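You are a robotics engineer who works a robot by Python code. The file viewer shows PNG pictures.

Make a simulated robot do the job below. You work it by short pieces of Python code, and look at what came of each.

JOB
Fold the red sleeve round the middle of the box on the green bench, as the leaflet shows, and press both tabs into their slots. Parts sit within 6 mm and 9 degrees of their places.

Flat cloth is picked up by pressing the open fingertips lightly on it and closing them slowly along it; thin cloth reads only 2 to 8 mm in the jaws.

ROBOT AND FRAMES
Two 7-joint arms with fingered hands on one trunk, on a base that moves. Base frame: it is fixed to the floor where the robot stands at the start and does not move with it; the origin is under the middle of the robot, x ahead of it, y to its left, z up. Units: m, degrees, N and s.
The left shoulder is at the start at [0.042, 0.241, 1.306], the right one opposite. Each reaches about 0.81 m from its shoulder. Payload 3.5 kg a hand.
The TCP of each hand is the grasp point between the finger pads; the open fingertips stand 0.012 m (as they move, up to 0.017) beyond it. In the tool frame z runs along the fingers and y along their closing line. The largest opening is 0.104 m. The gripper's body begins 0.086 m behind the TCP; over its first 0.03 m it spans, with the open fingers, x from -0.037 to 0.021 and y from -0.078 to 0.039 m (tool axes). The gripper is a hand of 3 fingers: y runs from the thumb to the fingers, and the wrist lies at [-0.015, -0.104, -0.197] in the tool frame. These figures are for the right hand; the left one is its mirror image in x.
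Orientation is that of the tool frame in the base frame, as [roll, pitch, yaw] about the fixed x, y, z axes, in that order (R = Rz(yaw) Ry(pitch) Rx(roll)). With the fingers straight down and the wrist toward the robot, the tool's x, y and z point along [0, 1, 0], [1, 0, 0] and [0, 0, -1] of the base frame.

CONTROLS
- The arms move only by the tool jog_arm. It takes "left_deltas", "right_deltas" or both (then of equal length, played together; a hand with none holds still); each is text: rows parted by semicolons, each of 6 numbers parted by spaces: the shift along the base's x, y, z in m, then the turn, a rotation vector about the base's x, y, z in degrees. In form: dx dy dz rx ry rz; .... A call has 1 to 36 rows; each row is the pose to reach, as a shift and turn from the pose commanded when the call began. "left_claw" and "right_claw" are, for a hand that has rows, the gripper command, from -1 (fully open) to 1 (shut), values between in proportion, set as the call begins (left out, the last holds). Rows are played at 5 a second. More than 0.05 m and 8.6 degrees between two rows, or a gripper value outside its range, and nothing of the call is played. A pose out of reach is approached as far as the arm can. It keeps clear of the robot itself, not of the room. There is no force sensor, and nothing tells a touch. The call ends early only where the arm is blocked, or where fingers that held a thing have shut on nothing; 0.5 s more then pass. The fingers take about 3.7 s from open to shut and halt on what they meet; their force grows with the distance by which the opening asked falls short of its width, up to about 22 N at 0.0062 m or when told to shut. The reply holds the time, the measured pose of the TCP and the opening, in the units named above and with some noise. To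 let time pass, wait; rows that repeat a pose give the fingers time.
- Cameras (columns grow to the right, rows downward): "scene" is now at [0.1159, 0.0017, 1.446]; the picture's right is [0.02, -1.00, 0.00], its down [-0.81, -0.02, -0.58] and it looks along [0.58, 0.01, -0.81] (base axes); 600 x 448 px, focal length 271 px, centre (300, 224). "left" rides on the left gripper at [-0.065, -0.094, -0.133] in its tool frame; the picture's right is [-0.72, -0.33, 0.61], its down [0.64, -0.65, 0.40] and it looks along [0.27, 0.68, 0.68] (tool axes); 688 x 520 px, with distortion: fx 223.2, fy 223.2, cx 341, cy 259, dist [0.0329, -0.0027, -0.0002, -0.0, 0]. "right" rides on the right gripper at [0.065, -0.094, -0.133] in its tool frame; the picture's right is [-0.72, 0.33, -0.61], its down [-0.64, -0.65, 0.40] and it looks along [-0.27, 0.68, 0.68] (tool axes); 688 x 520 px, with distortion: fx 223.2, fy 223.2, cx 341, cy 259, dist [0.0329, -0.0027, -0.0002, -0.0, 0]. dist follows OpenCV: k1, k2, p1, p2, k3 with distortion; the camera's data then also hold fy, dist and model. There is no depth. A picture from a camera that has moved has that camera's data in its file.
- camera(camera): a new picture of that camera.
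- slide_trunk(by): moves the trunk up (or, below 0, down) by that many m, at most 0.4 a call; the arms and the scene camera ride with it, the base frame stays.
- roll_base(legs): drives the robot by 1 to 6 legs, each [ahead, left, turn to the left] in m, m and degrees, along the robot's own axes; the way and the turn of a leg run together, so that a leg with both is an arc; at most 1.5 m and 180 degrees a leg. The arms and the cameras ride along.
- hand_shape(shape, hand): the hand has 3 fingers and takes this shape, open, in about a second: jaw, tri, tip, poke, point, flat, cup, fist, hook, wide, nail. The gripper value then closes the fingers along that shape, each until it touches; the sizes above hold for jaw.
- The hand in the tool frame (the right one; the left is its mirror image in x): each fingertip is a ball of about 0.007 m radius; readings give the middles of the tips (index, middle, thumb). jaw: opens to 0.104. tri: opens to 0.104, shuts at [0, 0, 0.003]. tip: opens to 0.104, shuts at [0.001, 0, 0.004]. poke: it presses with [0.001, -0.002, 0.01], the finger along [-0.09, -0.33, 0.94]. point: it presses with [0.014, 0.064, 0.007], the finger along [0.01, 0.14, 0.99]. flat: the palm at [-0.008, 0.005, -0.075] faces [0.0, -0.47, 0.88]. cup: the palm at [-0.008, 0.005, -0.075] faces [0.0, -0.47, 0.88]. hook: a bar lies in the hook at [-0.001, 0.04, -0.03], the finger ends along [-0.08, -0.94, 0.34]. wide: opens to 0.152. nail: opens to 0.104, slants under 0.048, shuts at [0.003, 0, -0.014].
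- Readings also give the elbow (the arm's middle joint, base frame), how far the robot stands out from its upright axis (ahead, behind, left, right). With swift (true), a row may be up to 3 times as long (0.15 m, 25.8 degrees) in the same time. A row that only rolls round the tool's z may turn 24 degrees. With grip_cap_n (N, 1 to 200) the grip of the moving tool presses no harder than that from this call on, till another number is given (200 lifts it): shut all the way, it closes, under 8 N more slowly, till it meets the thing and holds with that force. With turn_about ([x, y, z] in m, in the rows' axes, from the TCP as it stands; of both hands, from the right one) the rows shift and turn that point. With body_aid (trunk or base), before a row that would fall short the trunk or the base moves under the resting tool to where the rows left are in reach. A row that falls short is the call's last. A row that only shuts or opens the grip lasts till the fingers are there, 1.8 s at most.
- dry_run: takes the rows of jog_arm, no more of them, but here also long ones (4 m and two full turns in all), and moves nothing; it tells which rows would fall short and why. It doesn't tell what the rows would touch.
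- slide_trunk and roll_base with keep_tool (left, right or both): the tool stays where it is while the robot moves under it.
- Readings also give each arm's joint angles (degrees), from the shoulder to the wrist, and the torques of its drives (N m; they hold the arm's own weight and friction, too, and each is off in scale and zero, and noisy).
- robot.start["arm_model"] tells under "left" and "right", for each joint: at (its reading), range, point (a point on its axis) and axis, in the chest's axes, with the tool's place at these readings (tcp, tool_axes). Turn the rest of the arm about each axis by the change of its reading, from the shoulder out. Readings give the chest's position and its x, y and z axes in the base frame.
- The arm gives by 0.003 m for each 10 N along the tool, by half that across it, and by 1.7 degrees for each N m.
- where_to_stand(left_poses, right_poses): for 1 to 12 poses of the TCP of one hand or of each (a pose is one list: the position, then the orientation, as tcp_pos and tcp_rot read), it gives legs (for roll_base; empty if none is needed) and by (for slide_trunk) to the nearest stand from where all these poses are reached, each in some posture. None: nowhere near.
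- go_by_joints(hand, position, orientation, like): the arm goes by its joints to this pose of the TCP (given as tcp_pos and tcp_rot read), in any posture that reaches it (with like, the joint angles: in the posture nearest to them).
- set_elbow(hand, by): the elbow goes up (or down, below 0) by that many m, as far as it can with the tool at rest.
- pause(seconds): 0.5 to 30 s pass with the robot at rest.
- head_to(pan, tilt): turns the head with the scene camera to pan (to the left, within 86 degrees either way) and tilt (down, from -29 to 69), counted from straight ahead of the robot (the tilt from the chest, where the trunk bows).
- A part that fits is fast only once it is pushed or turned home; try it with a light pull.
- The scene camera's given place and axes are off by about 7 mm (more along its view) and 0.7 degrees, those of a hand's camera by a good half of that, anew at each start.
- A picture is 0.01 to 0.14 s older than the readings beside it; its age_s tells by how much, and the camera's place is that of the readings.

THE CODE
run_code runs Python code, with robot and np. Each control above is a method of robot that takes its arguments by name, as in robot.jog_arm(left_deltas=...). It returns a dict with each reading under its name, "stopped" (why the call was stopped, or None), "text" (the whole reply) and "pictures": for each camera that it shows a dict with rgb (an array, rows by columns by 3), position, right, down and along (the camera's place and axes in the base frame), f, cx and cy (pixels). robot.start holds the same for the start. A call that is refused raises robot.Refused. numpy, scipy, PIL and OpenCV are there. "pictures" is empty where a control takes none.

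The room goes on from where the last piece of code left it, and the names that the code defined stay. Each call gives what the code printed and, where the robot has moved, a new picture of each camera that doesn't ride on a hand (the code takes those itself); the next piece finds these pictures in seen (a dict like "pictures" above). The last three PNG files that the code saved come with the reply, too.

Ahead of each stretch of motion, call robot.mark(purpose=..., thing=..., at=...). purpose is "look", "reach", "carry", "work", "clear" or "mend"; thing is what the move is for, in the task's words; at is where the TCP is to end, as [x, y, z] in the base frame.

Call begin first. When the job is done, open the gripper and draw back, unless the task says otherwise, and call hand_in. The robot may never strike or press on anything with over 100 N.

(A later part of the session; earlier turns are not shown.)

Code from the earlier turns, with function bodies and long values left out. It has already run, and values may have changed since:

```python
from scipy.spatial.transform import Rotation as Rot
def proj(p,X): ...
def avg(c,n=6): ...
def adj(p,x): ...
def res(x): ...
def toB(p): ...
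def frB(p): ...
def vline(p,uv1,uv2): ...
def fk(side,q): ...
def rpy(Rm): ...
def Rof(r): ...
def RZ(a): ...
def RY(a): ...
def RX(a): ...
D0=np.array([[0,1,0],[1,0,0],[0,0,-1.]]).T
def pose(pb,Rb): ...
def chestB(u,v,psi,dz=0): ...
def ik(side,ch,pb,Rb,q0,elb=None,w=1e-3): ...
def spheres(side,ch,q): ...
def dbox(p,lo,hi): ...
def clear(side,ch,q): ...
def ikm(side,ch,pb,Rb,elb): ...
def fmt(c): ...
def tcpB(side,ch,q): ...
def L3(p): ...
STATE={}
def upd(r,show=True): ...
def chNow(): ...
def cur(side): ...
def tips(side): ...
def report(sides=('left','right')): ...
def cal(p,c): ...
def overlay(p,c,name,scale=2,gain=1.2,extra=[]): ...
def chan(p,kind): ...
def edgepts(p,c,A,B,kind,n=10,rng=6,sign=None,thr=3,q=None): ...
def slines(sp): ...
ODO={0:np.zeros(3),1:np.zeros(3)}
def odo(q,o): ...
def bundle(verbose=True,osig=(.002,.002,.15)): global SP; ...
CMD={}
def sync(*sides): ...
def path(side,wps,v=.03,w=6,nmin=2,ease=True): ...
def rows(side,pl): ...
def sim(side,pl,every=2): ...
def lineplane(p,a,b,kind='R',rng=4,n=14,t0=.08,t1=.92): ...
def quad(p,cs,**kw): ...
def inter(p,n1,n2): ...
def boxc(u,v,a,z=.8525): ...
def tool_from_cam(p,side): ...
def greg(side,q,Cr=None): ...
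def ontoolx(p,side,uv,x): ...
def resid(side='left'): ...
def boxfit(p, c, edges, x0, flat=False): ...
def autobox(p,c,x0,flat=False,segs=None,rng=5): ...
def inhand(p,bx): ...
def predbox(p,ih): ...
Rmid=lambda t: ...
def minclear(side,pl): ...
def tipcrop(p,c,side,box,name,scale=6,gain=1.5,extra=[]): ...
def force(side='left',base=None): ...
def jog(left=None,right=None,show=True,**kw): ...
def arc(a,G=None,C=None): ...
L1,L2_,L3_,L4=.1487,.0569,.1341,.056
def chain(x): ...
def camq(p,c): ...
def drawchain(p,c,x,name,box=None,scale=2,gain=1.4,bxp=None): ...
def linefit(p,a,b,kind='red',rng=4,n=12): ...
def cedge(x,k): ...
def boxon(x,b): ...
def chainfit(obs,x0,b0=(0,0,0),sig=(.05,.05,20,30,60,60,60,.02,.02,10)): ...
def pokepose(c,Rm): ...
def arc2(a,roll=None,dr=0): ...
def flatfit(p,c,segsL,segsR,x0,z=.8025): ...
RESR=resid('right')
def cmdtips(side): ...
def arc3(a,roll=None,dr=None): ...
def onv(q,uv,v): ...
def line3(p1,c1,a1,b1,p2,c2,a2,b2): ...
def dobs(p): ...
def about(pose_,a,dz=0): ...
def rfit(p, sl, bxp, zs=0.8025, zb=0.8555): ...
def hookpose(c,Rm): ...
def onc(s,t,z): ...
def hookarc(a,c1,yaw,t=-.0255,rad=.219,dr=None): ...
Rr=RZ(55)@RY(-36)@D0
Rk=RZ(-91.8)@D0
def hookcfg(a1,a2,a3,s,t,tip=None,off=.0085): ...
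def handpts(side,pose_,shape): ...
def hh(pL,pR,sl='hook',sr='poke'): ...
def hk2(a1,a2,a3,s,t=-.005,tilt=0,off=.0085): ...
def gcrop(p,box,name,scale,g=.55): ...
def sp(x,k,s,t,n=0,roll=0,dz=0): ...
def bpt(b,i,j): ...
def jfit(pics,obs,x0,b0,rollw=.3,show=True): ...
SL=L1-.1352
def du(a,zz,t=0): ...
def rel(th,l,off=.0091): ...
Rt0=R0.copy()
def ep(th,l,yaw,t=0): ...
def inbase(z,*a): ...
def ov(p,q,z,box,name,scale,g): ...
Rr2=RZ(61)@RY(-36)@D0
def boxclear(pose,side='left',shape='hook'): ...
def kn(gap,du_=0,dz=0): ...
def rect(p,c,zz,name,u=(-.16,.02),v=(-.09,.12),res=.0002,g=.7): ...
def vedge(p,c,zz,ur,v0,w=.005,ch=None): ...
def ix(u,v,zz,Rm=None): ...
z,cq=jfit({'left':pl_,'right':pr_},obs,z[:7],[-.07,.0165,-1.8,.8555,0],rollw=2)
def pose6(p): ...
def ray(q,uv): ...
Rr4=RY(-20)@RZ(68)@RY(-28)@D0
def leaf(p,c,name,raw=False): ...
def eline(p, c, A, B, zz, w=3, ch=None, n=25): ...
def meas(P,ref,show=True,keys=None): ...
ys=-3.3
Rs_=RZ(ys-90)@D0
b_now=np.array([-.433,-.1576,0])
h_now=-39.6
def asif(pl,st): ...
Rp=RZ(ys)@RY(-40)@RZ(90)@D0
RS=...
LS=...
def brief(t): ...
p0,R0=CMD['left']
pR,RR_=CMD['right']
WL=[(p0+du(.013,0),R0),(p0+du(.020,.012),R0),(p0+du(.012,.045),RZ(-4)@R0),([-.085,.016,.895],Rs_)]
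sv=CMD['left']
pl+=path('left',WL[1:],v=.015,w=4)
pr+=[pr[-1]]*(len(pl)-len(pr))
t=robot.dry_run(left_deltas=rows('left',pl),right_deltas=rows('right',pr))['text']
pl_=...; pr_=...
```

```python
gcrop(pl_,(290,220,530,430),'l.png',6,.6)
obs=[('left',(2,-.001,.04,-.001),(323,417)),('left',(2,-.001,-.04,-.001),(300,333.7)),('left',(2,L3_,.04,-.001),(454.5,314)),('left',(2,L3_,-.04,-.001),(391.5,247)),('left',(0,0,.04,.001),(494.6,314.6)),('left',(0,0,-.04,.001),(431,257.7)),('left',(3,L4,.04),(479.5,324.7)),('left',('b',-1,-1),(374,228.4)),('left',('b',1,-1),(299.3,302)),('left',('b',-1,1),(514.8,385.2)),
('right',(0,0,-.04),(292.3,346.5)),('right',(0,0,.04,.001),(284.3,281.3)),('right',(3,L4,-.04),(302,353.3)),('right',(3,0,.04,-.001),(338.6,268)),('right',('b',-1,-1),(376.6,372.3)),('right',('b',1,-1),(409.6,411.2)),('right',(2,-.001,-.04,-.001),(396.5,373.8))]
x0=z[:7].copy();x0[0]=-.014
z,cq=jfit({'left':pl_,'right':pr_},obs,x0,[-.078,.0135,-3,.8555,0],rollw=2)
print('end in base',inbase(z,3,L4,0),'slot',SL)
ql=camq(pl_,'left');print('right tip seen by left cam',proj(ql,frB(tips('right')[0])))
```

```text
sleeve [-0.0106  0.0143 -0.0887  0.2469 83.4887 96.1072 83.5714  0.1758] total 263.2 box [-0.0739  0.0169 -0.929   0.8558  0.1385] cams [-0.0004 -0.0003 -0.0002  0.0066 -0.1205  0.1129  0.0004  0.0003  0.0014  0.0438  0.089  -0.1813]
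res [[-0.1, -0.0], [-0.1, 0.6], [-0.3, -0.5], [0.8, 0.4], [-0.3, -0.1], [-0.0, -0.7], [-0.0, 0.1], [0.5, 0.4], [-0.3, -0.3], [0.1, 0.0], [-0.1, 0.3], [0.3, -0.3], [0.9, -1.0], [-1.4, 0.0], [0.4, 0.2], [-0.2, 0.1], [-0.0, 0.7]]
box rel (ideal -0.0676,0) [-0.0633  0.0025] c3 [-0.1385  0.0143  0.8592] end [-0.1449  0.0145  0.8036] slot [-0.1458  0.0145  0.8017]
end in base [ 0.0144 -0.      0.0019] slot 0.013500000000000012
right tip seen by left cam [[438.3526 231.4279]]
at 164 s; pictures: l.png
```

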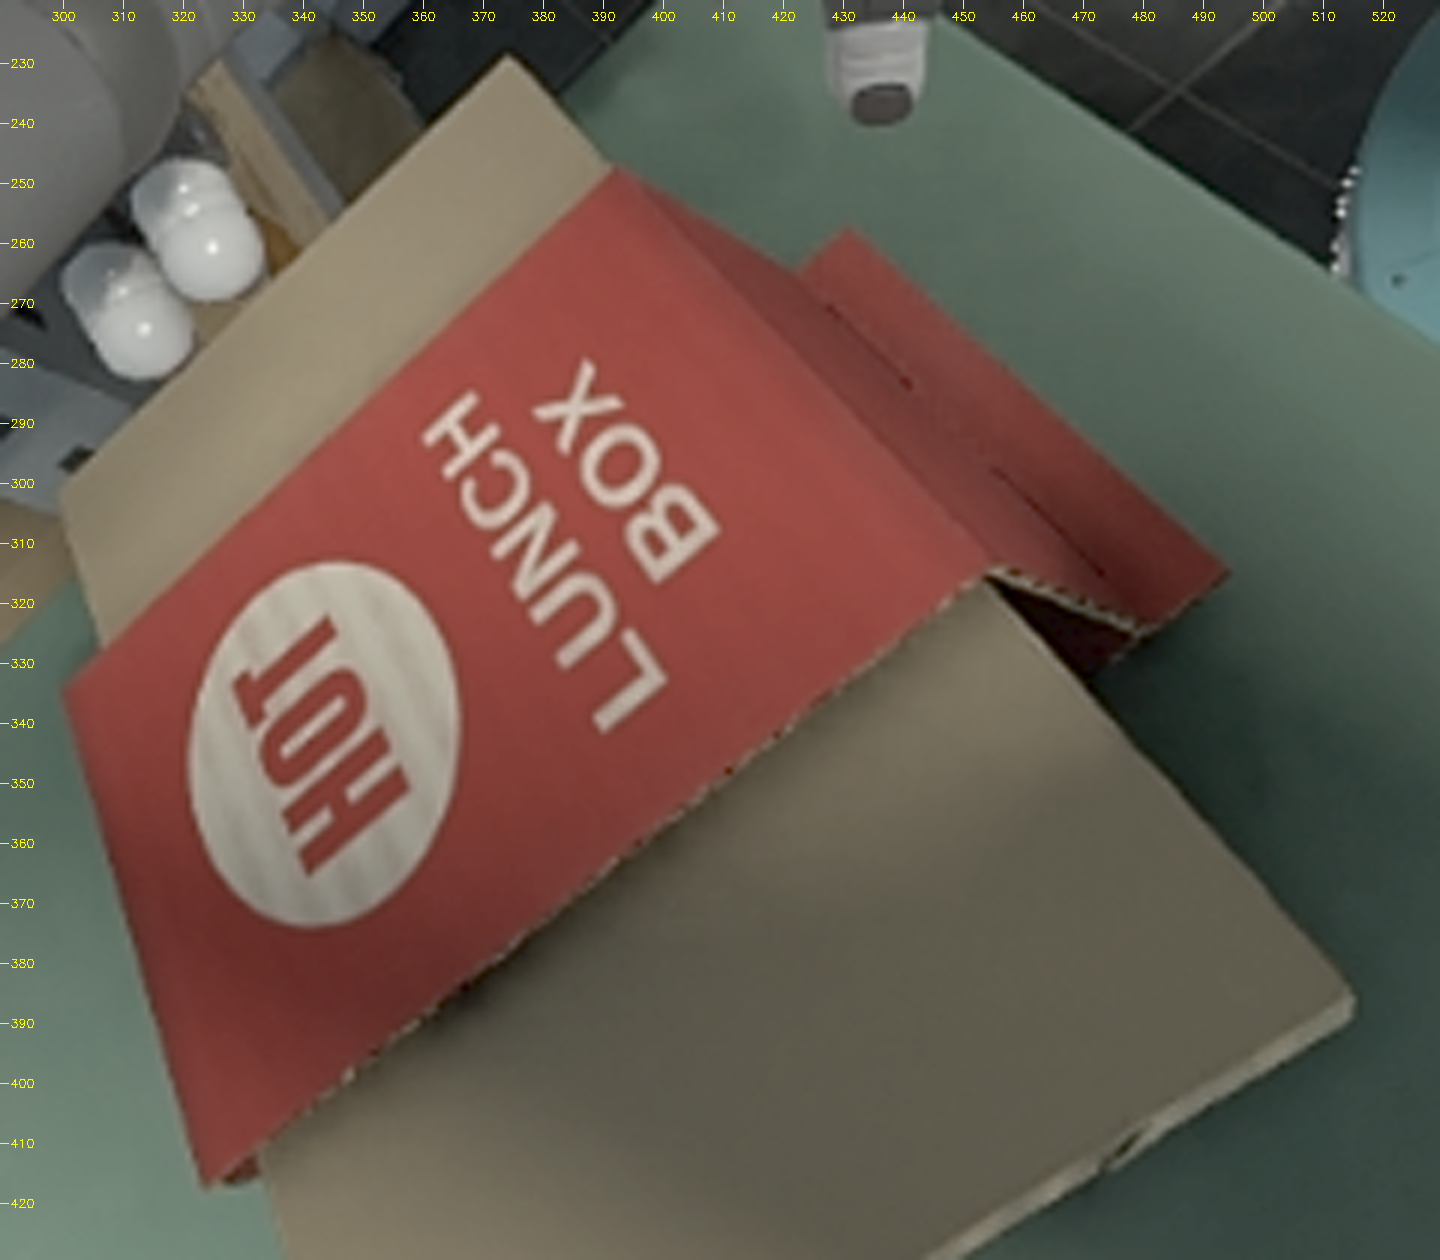

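```python
ODO[3]=np.zeros(3)
z,cq=jfit({'left':pl_,'right':pr_},obs,z[:7],[-.078,.0135,-3,.8555,0],rollw=2)
robot.mark(purpose='reach',thing='box and front panel of the red sleeve',at=L3(frB([-.143,.015,.817])))
r=upd(robot.hand_shape(shape='jaw',hand='left'),False)
r=upd(robot.hand_shape(shape='tip',hand='right'))
print(STATE['left_fingertips'],STATE['right_fingertips'])
pl_=avg('left',4)
gcrop(pl_,(250,80,600,430),'l.png',4,.6)
```

```text
sleeve [-0.0102  0.0142 -0.1511  0.2467 83.4894 96.1064 83.5728  0.1758] total 263.2 box [-0.0735  0.0169 -0.9913  0.8558  0.1389] cams [-0.0004 -0.0003 -0.0002  0.0065 -0.1205  0.1128  0.0004  0.0003  0.0014  0.0439  0.089  -0.1813]
res [[-0.1, -0.0], [-0.1, 0.6], [-0.3, -0.5], [0.8, 0.4], [-0.3, -0.1], [-0.0, -0.7], [-0.0, 0.1], [0.5, 0.4], [-0.3, -0.3], [0.1, 0.0], [-0.1, 0.3], [0.3, -0.3], [0.9, -1.0], [-1.4, 0.0], [0.4, 0.2], [-0.2, 0.1], [-0.0, 0.7]]
box rel (ideal -0.0676,0) [-0.0633  0.0025] c3 [-0.1381  0.0144  0.8592] end [-0.1445  0.0146  0.8036] slot [-0.1454  0.0146  0.8017]
t 166.6 base [-0.5129 -0.0063] -18.8 chest [-0.4781 -0.0196  1.2511]
left tcp [-0.0838  0.0116  0.8937] y [-0.065 -0.998  0.002] z [-0.    -0.002 -1.   ] w 0.0951 
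   q [18.5, 23.8, -14.6, 113.4, 57.2, -91.6, -42.8] tau [8.57, 2.77, 2.53, 4.27, 0.36, 0.4, -0.02] 
   elbow [-0.2597  0.2834  0.9841] 0.087 palm/post tips [[-0.0929, -0.0454, 0.8918], [-0.0766, -0.0483, 0.8895], [-0.0801, 0.07, 0.8925]]
right tcp [-0.1764 -0.0155  0.8498] y [0.155 0.815 0.558] z [ 0.468  0.437 -0.768] w 0.0943 
   q [43.9, 28.7, -91.3, 103.2, 15.1, -3.5, 5.1] tau [7.58, -0.45, 4.45, 4.34, 0.06, 0.79, 0.06] 
   elbow [-0.4139 -0.4195  1.0332] 0.074 palm/bench tips [[-0.1666, 0.0295, 0.8761], [-0.1917, -0.0425, 0.8865], [-0.1836, -0.06, 0.8161]]
[[-0.0054, 0.0574, 0.002], [0.011, 0.0593, 0.0043], [-0.0001, -0.0586, 0.0011]] [[0.0003, 0.0529, 0.0041], [-0.0085, -0.0038, -0.0471], [-0.0001, -0.0562, 0.0031]]
at 169 s; pictures: scene, l.png
```

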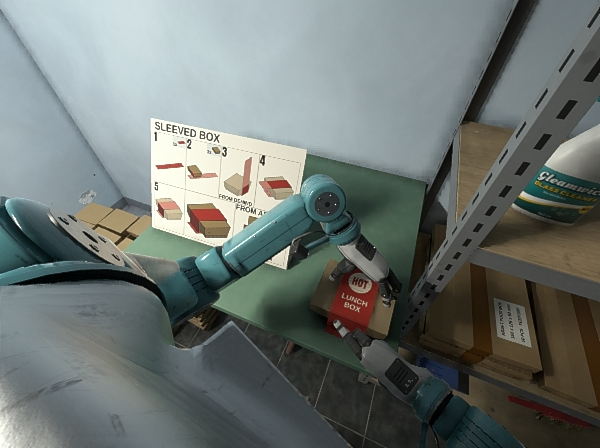

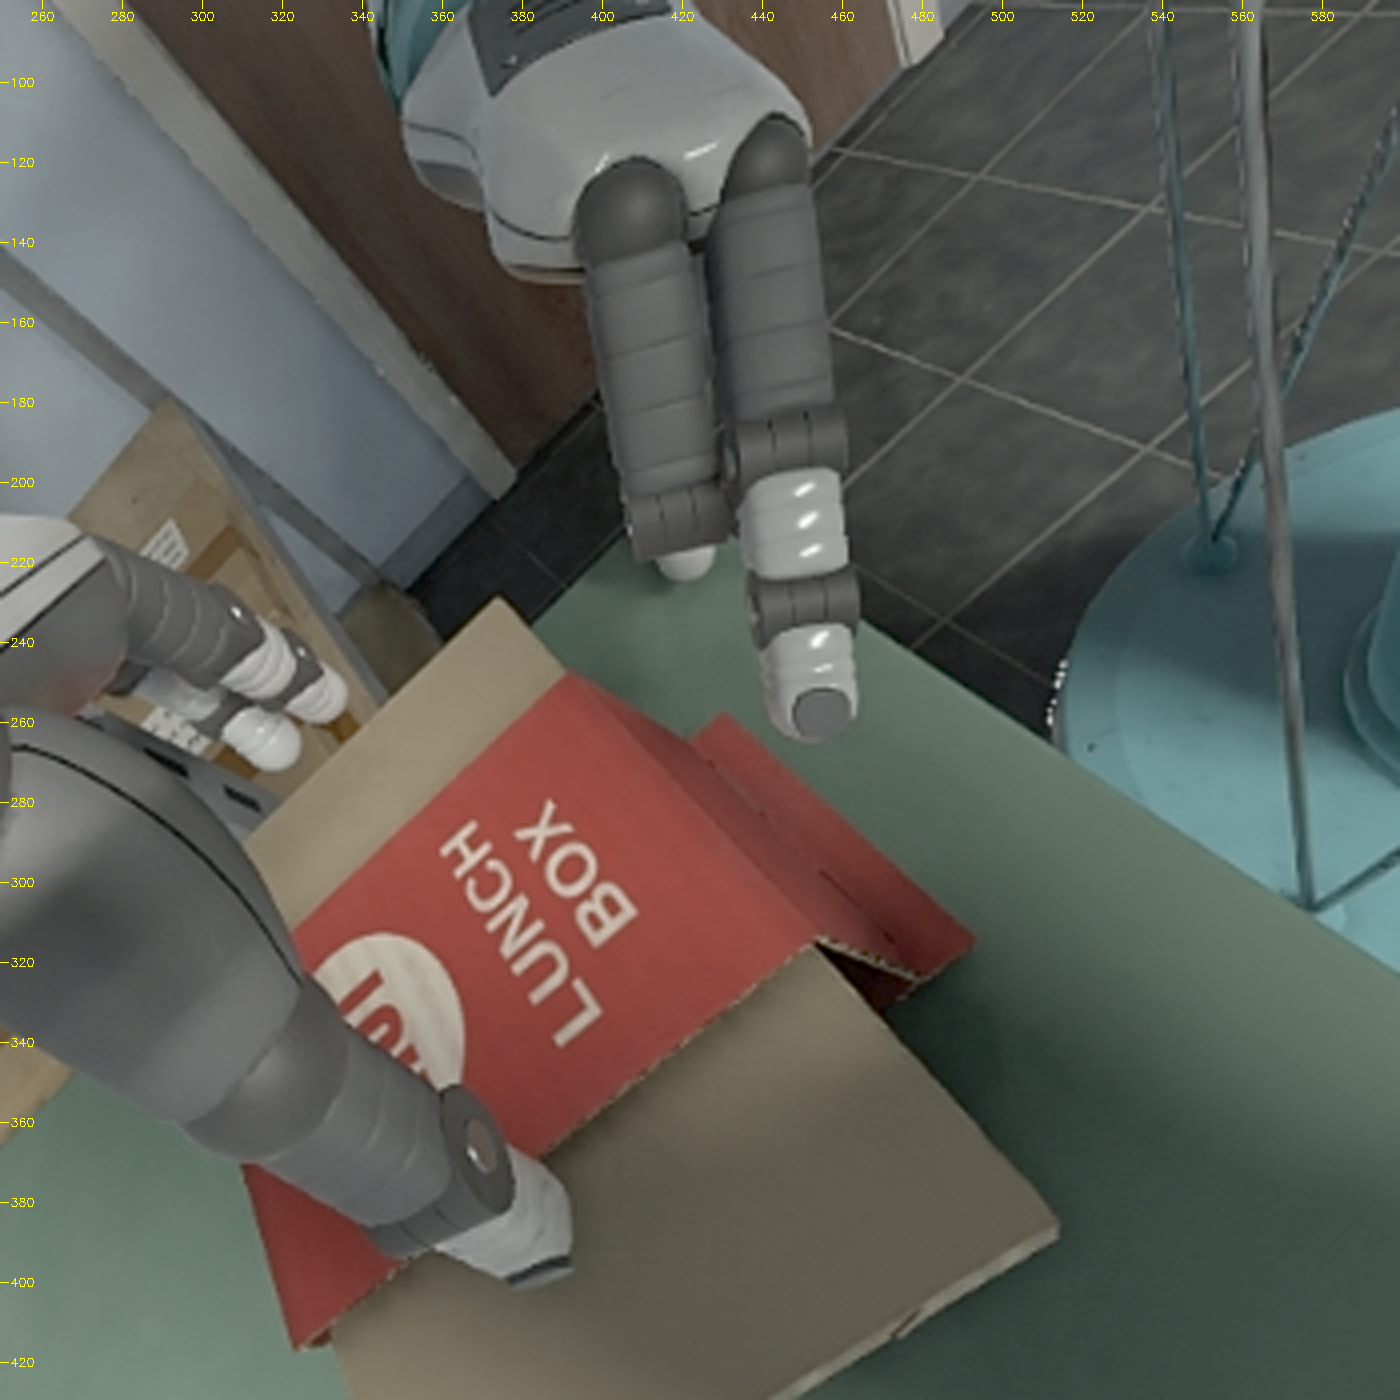

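```python
sync();ya=-.3
Rs_=RZ(ya)@RX(-.8)@RY(-4)@RZ(-90)@D0
Rp=RZ(ya)@RY(-42)@RZ(90)@D0
TB=np.array([0,0,.0035])
def pin(c,Rm=None):
    Rm=Rp if Rm is None else Rm;return (np.array(c)-Rm@TB,Rm)
pr=path('right',[pin([-.168,.008,.838],Rot.from_rotvec(.75*Rot.from_matrix(Rp@CMD['right'][1].T).as_rotvec()).as_matrix()@CMD['right'][1]),pin([-.156,.0143,.823])],v=.008,w=4)
pl=path('left',[([-.114,.0146,.876],Rs_),([-.117,.0146,.862],Rs_)],v=.005,w=2)
n=max(len(pl),len(pr));pl+=[pl[-1]]*(n-len(pl));pr+=[pr[-1]]*(n-len(pr))
t=robot.dry_run(left_deltas=rows('left',pl),right_deltas=rows('right',pr))['text'];print(n,t[:300],fmt(minclear('left',pl)),fmt(minclear('right',pr)),[float(hh(a,b,'jaw','jaw')) for a,b in zip(pl,pr)])
if 'short' not in t and minclear('left',pl)[0]>.03 and min(hh(a,b,'jaw','jaw') for a,b in zip(pl,pr))>.01:
    r=jog(left=pl,right=pr,left_claw=-1,right_claw=-1)
    print(force('left'),force('right',RESR));print(STATE['left_fingertips'],STATE['right_fingertips'])
    pl_=avg('left',8);pr_=avg('right',8)
    gcrop(pl_,(280,200,500,420),'l.png',6,.6)
    gcrop(pr_,(250,190,490,440),'r.png',5,.55)
```

```text
12 every row is in reach
left fingertips at the last pose, as now bent (base frame): [[0.465, -0.175, 0.861], [0.482, -0.17, 0.86], [0.432, -0.062, 0.861]]
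right fingertips at the last pose, as now bent (base frame): [[0.396, -0.078, 0.824], [0.391, -0.145, 0.866], [0.434, -0.189, 0.824]] 0.090 palm/post 0.055 palm/bench [0.071, 0.066, 0.059, 0.053, 0.048, 0.043, 0.039, 0.036, 0.033, 0.03, 0.028, 0.028]
t 174.6 base [-0.5129 -0.0063] -18.8 chest [-0.4784 -0.0185  1.2518]
left tcp [-0.117   0.0137  0.865 ] y [-0.003 -1.     0.019] z [ 0.068 -0.019 -0.998] w 0.095 
   q [7.0, 24.4, -15.0, 120.9, 49.7, -82.7, -42.3] tau [4.23, 3.08, 1.58, 3.15, 0.02, 0.13, -0.02] 
   elbow [-0.3072  0.303   0.9734] 0.111 palm/bench tips [[-0.1224, -0.0438, 0.8637], [-0.1059, -0.0457, 0.8626], [-0.1172, 0.0737, 0.8635]]
right tcp [-0.1585  0.0127  0.8241] y [ 0.005  1.    -0.001] z [ 0.674 -0.004 -0.738] w 0.104 
   q [49.0, 13.0, -98.9, 103.4, 3.6, -41.2, -7.6] tau [7.44, -2.69, 4.9, 4.17, -0.27, 0.47, 0.1] 
   elbow [-0.3535 -0.355   1.0286] 0.054 palm/bench tips [[-0.1569, 0.071, 0.8235], [-0.184, 0.0091, 0.8646], [-0.1575, -0.0464, 0.8226]]
[ 0.4 -0.1  4.5] [-0.7 -1.7  1.1]
[[-0.0054, 0.0574, 0.002], [0.011, 0.0593, 0.0043], [-0.0004, -0.06, 0.0003]] [[-0.0006, 0.0583, 0.0013], [-0.0085, -0.0038, -0.0471], [0.0001, -0.0591, 0.002]]
at 184 s; pictures: scene, l.png, r.png
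```

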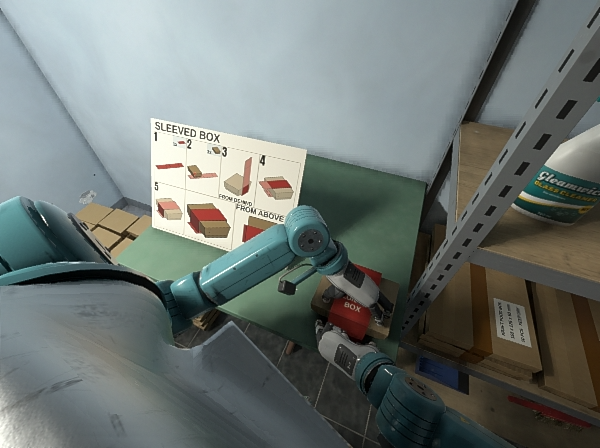

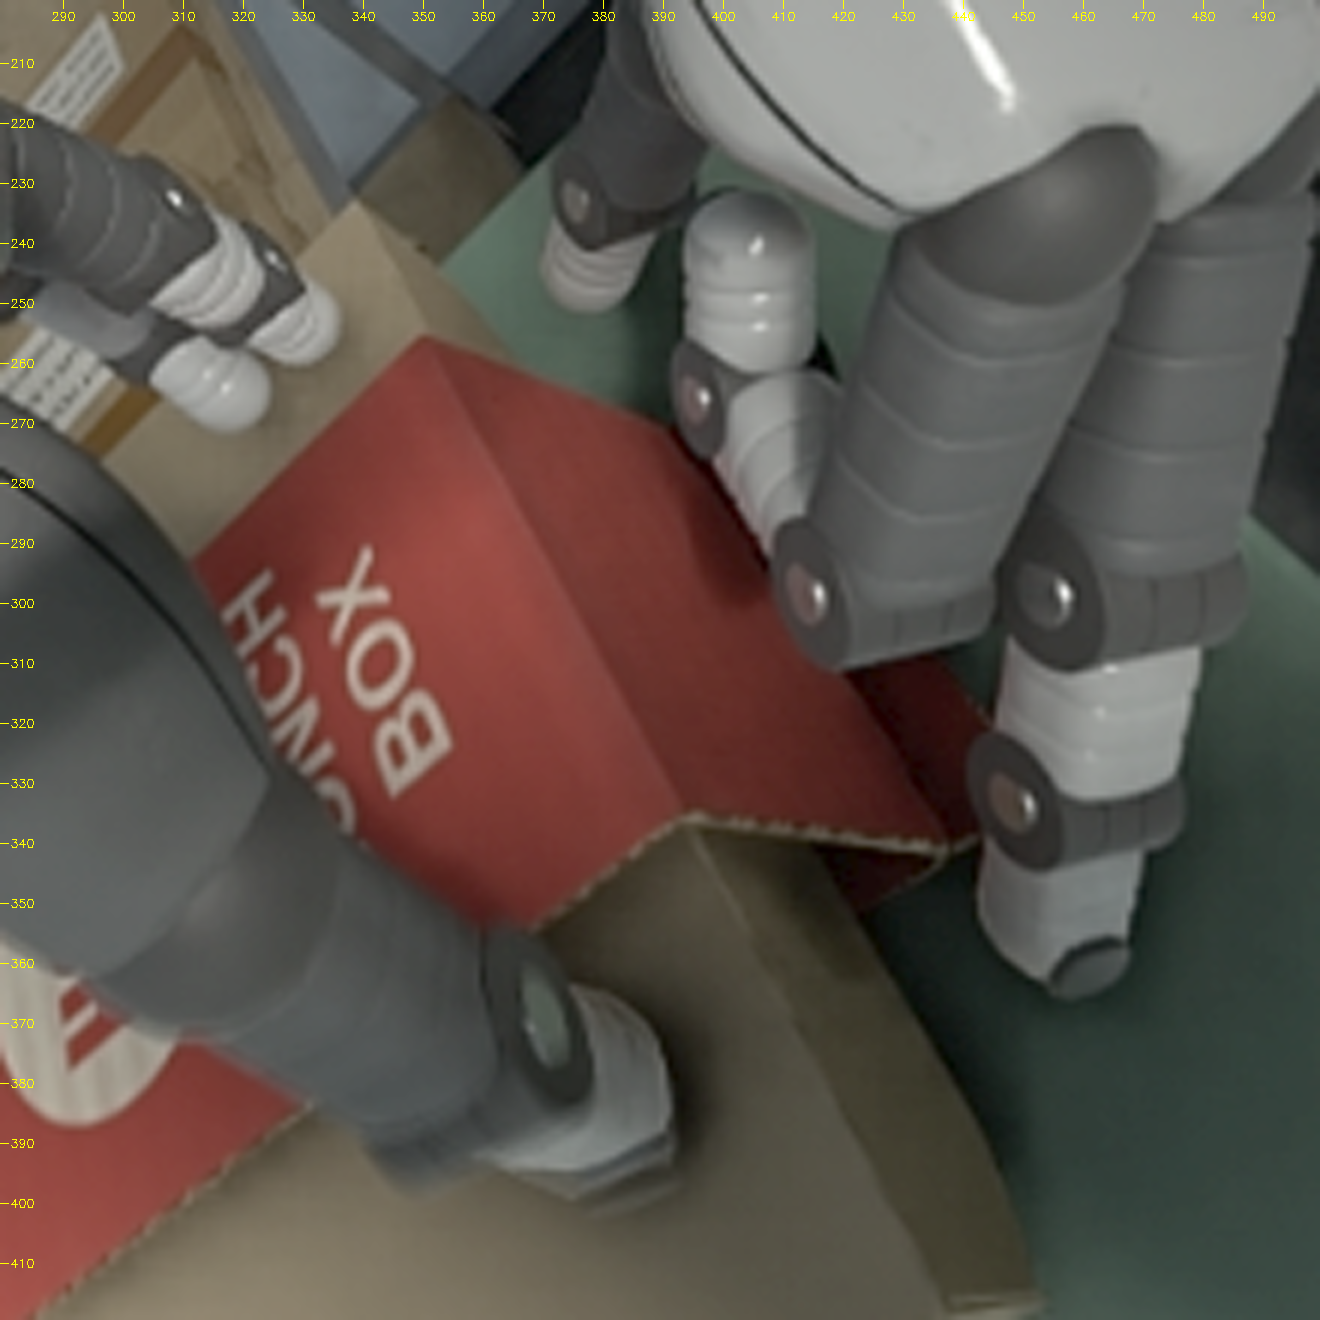

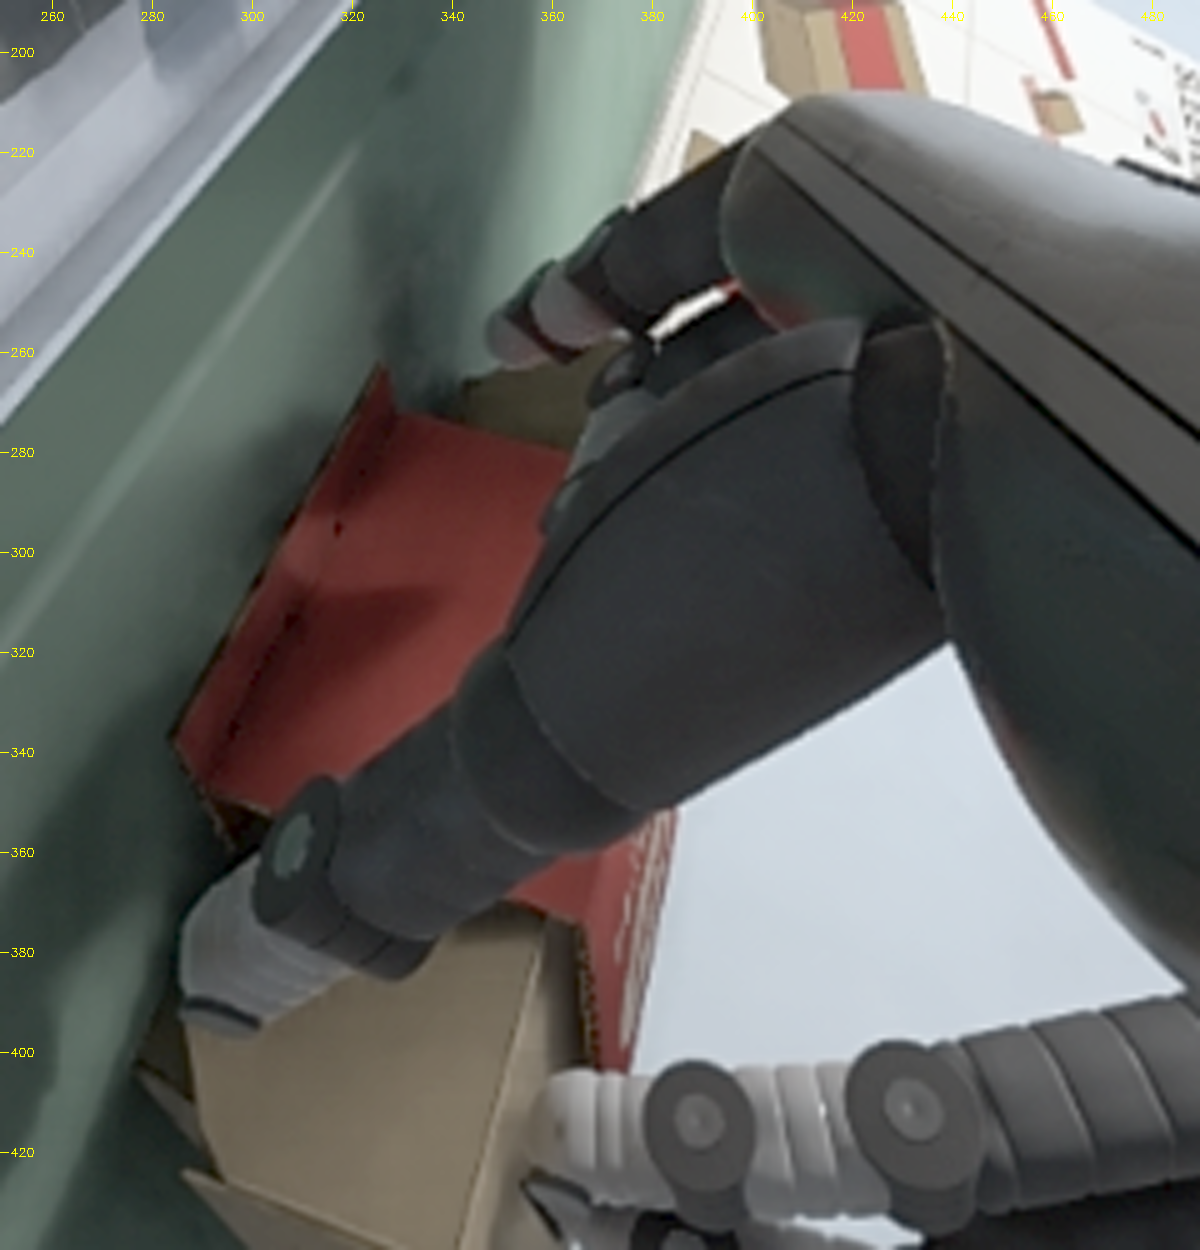

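```python
obs=[('left',(2,L3_,.04,-.001),(393.5,335)),('left',(2,L3_,-.04,-.001),(350,255.3)),('left',(3,L4,.04),(437,341)),('left',('b',-1,-1),(338.8,232.8)),('left',('b',-1,1),(437.3,416.5)),
('right',(0,0,-.04),(284,337.8)),('right',(0,0,.04,.001),(326,262.7)),('right',(3,L4,-.04),(291,350)),('right',(3,0,-.04),(365,374))]
z2,cq=jfit({'left':pl_,'right':pr_},obs,z[:7],z[8:13],rollw=2)
eL=sp(z2[:7],3,L4-.0095,.04);eR=sp(z2[:7],3,L4-.0095,-.04);print(eL,eR)
err=cur('right')[0]-CMD['right'][0]+z2[19:22];print('err',err)
tgt=(eL+eR)/2+[-.0005,0,0]-err;print(tgt)
```

```text
sleeve [-0.0124  0.0123 -0.3988 -0.0033 82.6843 97.0113 83.893  -0.2701] total 263.6 box [-0.0751  0.0147 -0.4892  0.8557  0.7086] cams [ 0.0001  0.0002 -0.0008  0.1304 -0.0113  0.0194 -0.0001 -0.0002  0.0002  0.2171  0.1015 -0.0198]
res [[0.2, -0.1], [0.2, 0.2], [-0.3, 0.0], [-0.0, -0.0], [0.0, 0.0], [-0.3, 0.2], [0.1, -0.1], [0.3, -0.5], [-0.1, 0.4]]
box rel (ideal -0.0676,0) [-0.0627  0.0019] c3 [-0.1393  0.0135  0.8585] end [-0.1455  0.0133  0.8028] slot [-0.1476  0.0133  0.8013]
[-0.1442  0.0532  0.8124] [-0.1447 -0.0268  0.8124]
err [-0.0003 -0.0019 -0.0013]
[-0.1447  0.0151  0.8137]
at 184 s; pictures: none, as the robot has not moved
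```

```python
pr=path('right',[pin([-.1449,.0146,.8135])],v=.004)
robot.mark(purpose='reach',thing='front panel of the red sleeve',at=L3(frB(pr[-1][0])))
r=jog(right=pr,right_claw=-.75);print(force('left'),force('right',RESR))
pl_=avg('left',4);pr_=avg('right',4)
gcrop(pl_,(340,230,480,390),'a.png',7,.6)
tp=tips('right');ok=abs(tp[0][0]+.145)<.0025 and abs(tp[2][0]+.145)<.0025;print(ok)
if ok and not r['stopped']:
    r=jog(right=[CMD['right']],right_claw=1,grip_cap_n=200);print(force('left'),force('right',RESR),STATE['right_fingertips'])
    pl_=avg('left',6);pr_=avg('right',6)
gcrop(pl_,(340,230,480,390),'l.png',7,.6)
gcrop(pr_,(270,230,420,410),'r.png',7,.55)
```

```text
t 186.1 base [-0.5129 -0.0063] -18.8 chest [-0.4784 -0.0185  1.2518]
right tcp [-0.1467  0.0137  0.8141] y [0.005 1.    0.   ] z [ 0.673 -0.004 -0.74 ] w 0.096 
   q [49.2, 11.9, -98.8, 99.6, 4.3, -38.4, -7.9] tau [8.15, -3.06, 4.89, 3.87, -0.26, 0.51, 0.04] 
   elbow [-0.3545 -0.351   1.028 ] 0.045 palm/bench tips [[-0.1438, 0.0655, 0.8111], [-0.1721, 0.01, 0.8547], [-0.1448, -0.04, 0.8116]]
[ 0.6 -0.6  6.3] [-1.9 -2.6  1.9]
True
t 193.0 base [-0.5129 -0.0063] -18.8 chest [-0.4786 -0.0186  1.2518]
right tcp [-0.1494  0.0142  0.8151] y [0.    1.    0.004] z [ 0.672  0.003 -0.741] w 0.0852 
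   q [49.3, 12.0, -98.9, 99.7, 4.4, -38.1, -8.0] tau [9.07, -1.57, 5.48, 2.84, -0.49, 0.13, 0.02] 
   elbow [-0.3556 -0.3564  1.0294] 0.045 palm/bench tips [[-0.1457, 0.0594, 0.8096], [-0.179, 0.01, 0.8606], [-0.147, -0.0301, 0.8129]]
[0.8 0.  8. ] [-3.6 -0.8  2.3] [[0.0011, 0.0452, 0.0066], [-0.0086, -0.004, -0.0536], [-0.0004, -0.0443, 0.0031]]
at 200 s; pictures: scene, a.png, l.png, r.png
```

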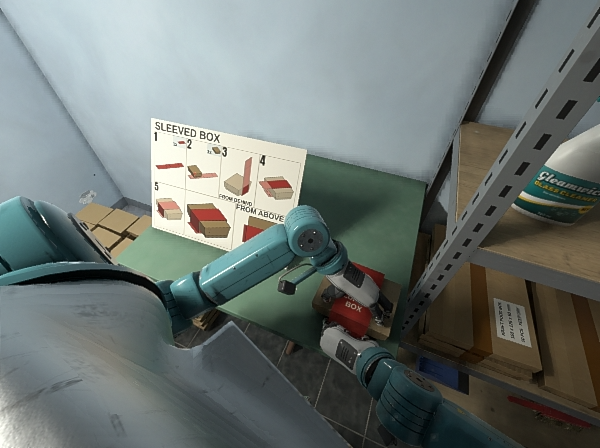

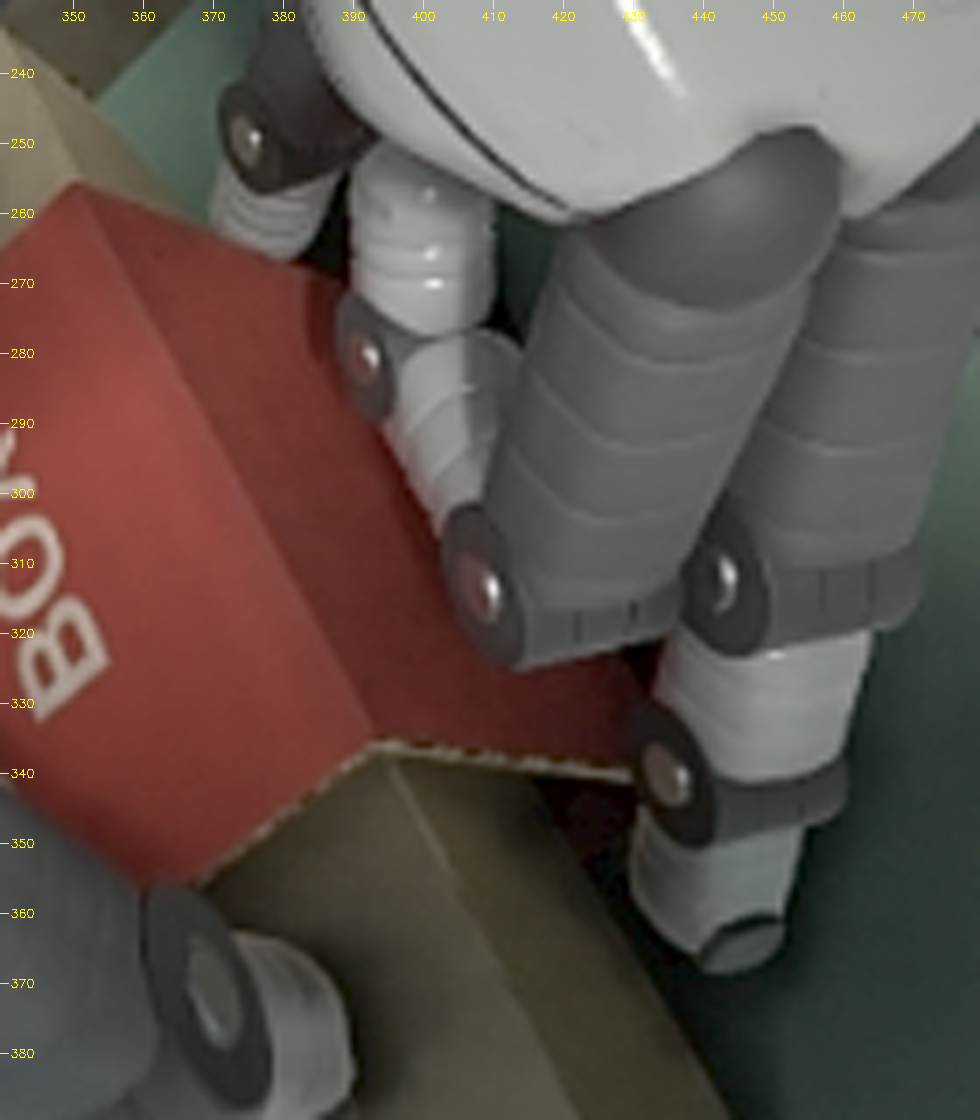

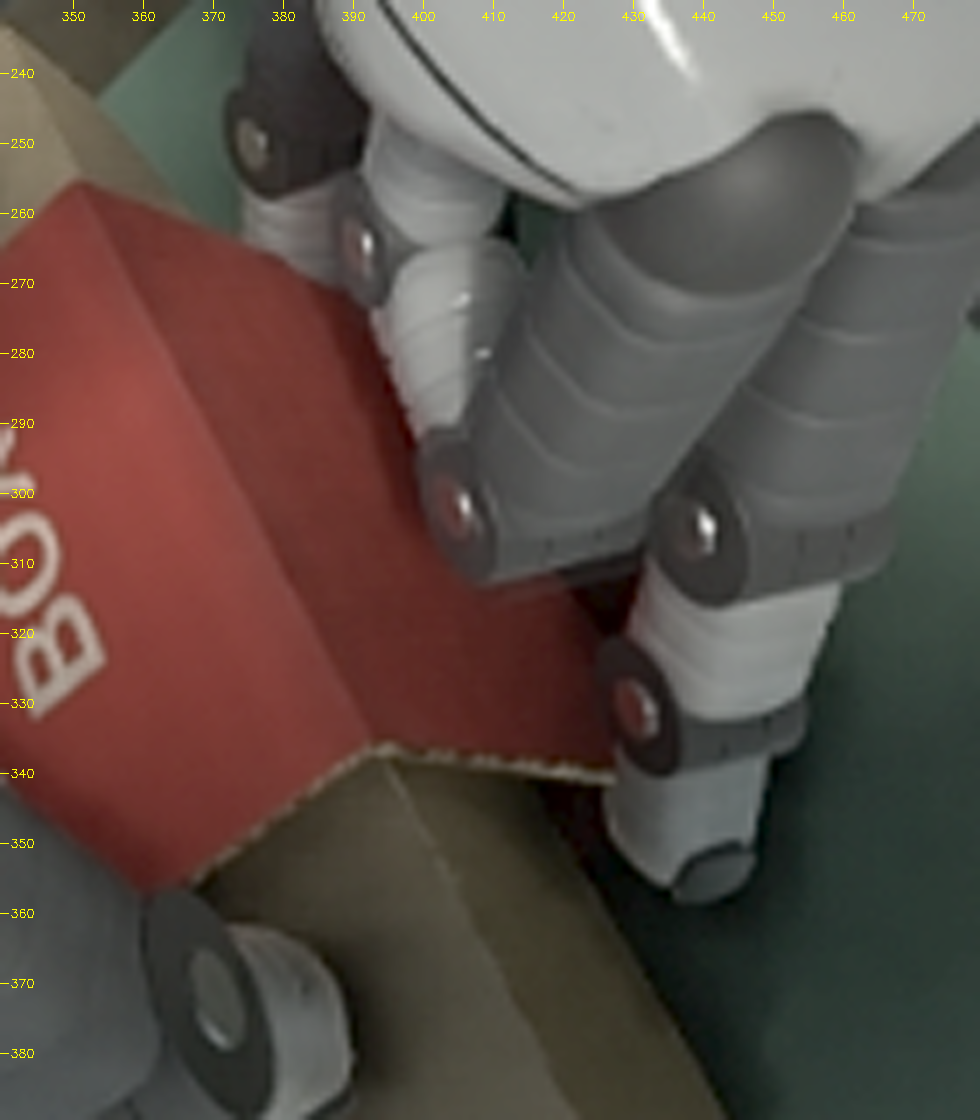

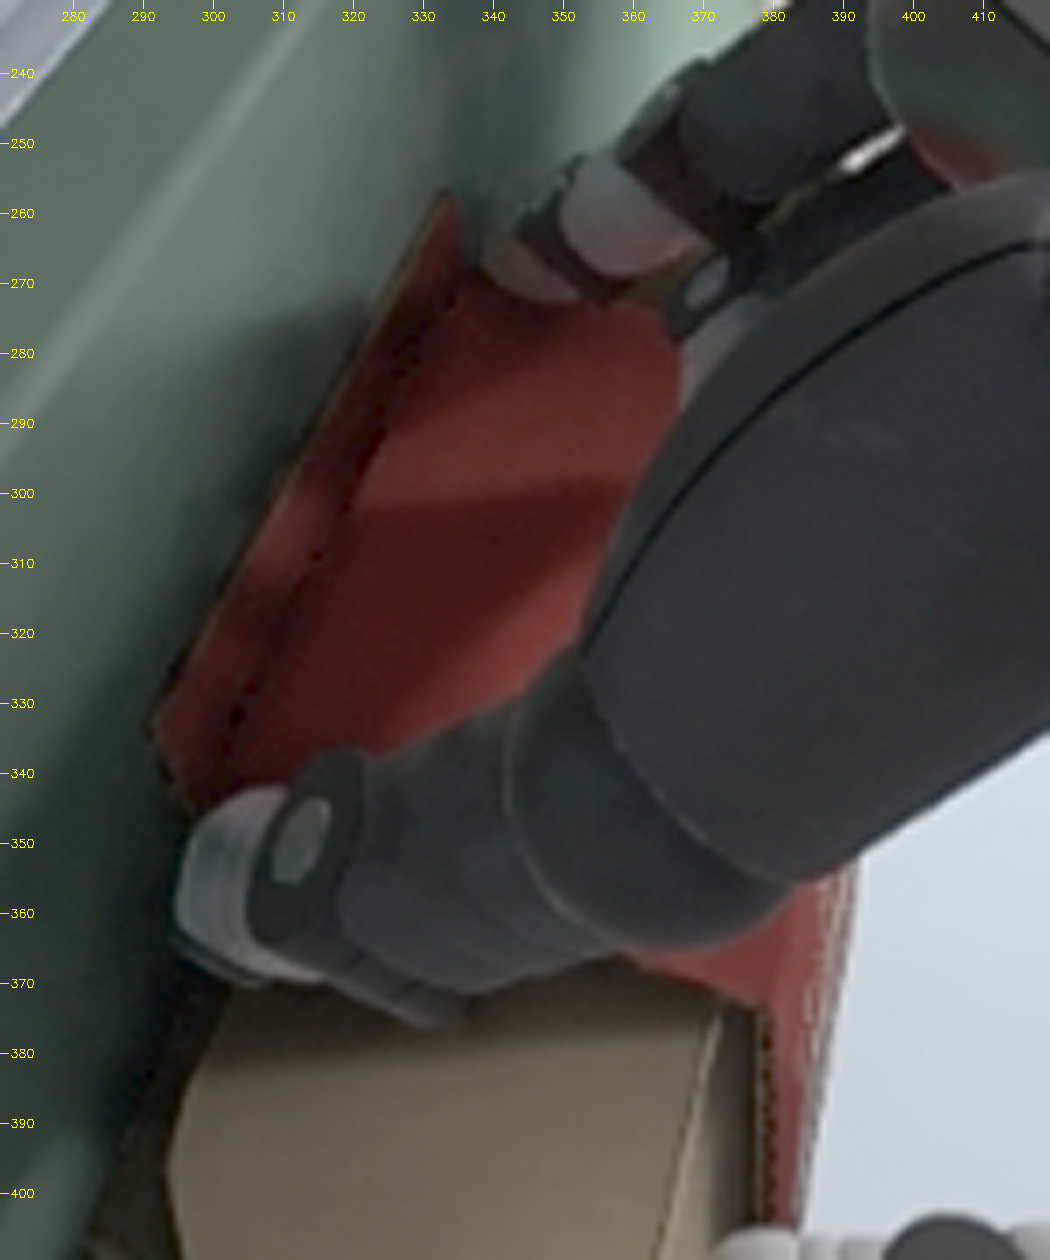

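```python
pL0,RL0=CMD['left'];pR0,RR0=CMD['right']
def both(dl,dr,n=6):
    a,b=CMD['left'][0],CMD['right'][0];s=np.linspace(0,1,n+1)[1:];s=s*s*(3-2*s)
    return [(a+(pL0+dl-a)*min(1,k*1.3),RL0) for k in s],[(b+(pR0+dr-b)*k,RR0) for k in s]
pl,pr=both(du(0,-.004),du(.0015,.0065))
robot.mark(purpose='work',thing='tabs, light pull',at=L3(frB(pr[-1][0])))
r=jog(left=pl,right=pr);print(force('left'),force('right',RESR),STATE['right_fingertips'],STATE['left_fingertips'])
pl_=avg('left',4);pr_=avg('right',4)
gcrop(pl_,(290,220,480,410),'l.png',6,.6)
gcrop(pr_,(270,230,420,430),'r.png',7,.55)
```

```text
STOPPED stopped in row 6 (right hand): the held thing left the tool; the commanded pose is now the measured one
{'stopped in row 6 (right hand)': 'the held thing left the tool; the commanded pose is now the measured one'}
t 202.6 base [-0.5128 -0.0062] -18.8 chest [-0.478  -0.0185  1.2517]
left tcp [-0.1122  0.0191  0.8649] y [-0.013 -1.     0.009] z [ 0.077 -0.01  -0.997] w 0.0911 
   q [7.3, 25.1, -14.8, 120.9, 50.0, -83.0, -42.8] tau [5.49, 0.1, 0.28, 4.11, 1.07, 0.67, 0.19] 
   elbow [-0.3073  0.3063  0.9712] 0.111 palm/bench tips [[-0.1182, -0.0383, 0.863], [-0.1009, -0.0397, 0.862], [-0.113, 0.0778, 0.8644]]
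right tcp [-0.1457  0.0039  0.8171] y [ 0.022  1.    -0.018] z [ 0.667 -0.028 -0.744] w 0.0125 
   q [49.7, 12.7, -98.7, 100.8, 5.0, -40.1, -8.0] tau [8.6, -5.5, 5.72, 5.22, -0.47, 1.76, 0.0] 
   elbow [-0.3525 -0.3558  1.0298] 0.046 palm/bench tips [[-0.1497, 0.0071, 0.8154], [-0.1784, 0.0019, 0.8674], [-0.1471, -0.0009, 0.8147]]
[2.2 5.5 3.2] [-3.8 -7.8  1. ] [[0.0041, 0.0031, -0.0015], [-0.0092, -0.0036, -0.0592], [0.0026, -0.0048, 0.001]] [[-0.0054, 0.0574, 0.002], [0.0118, 0.0586, 0.0043], [-0.0016, -0.0587, -0.0001]]
at 208 s; pictures: scene, l.png, r.png
```

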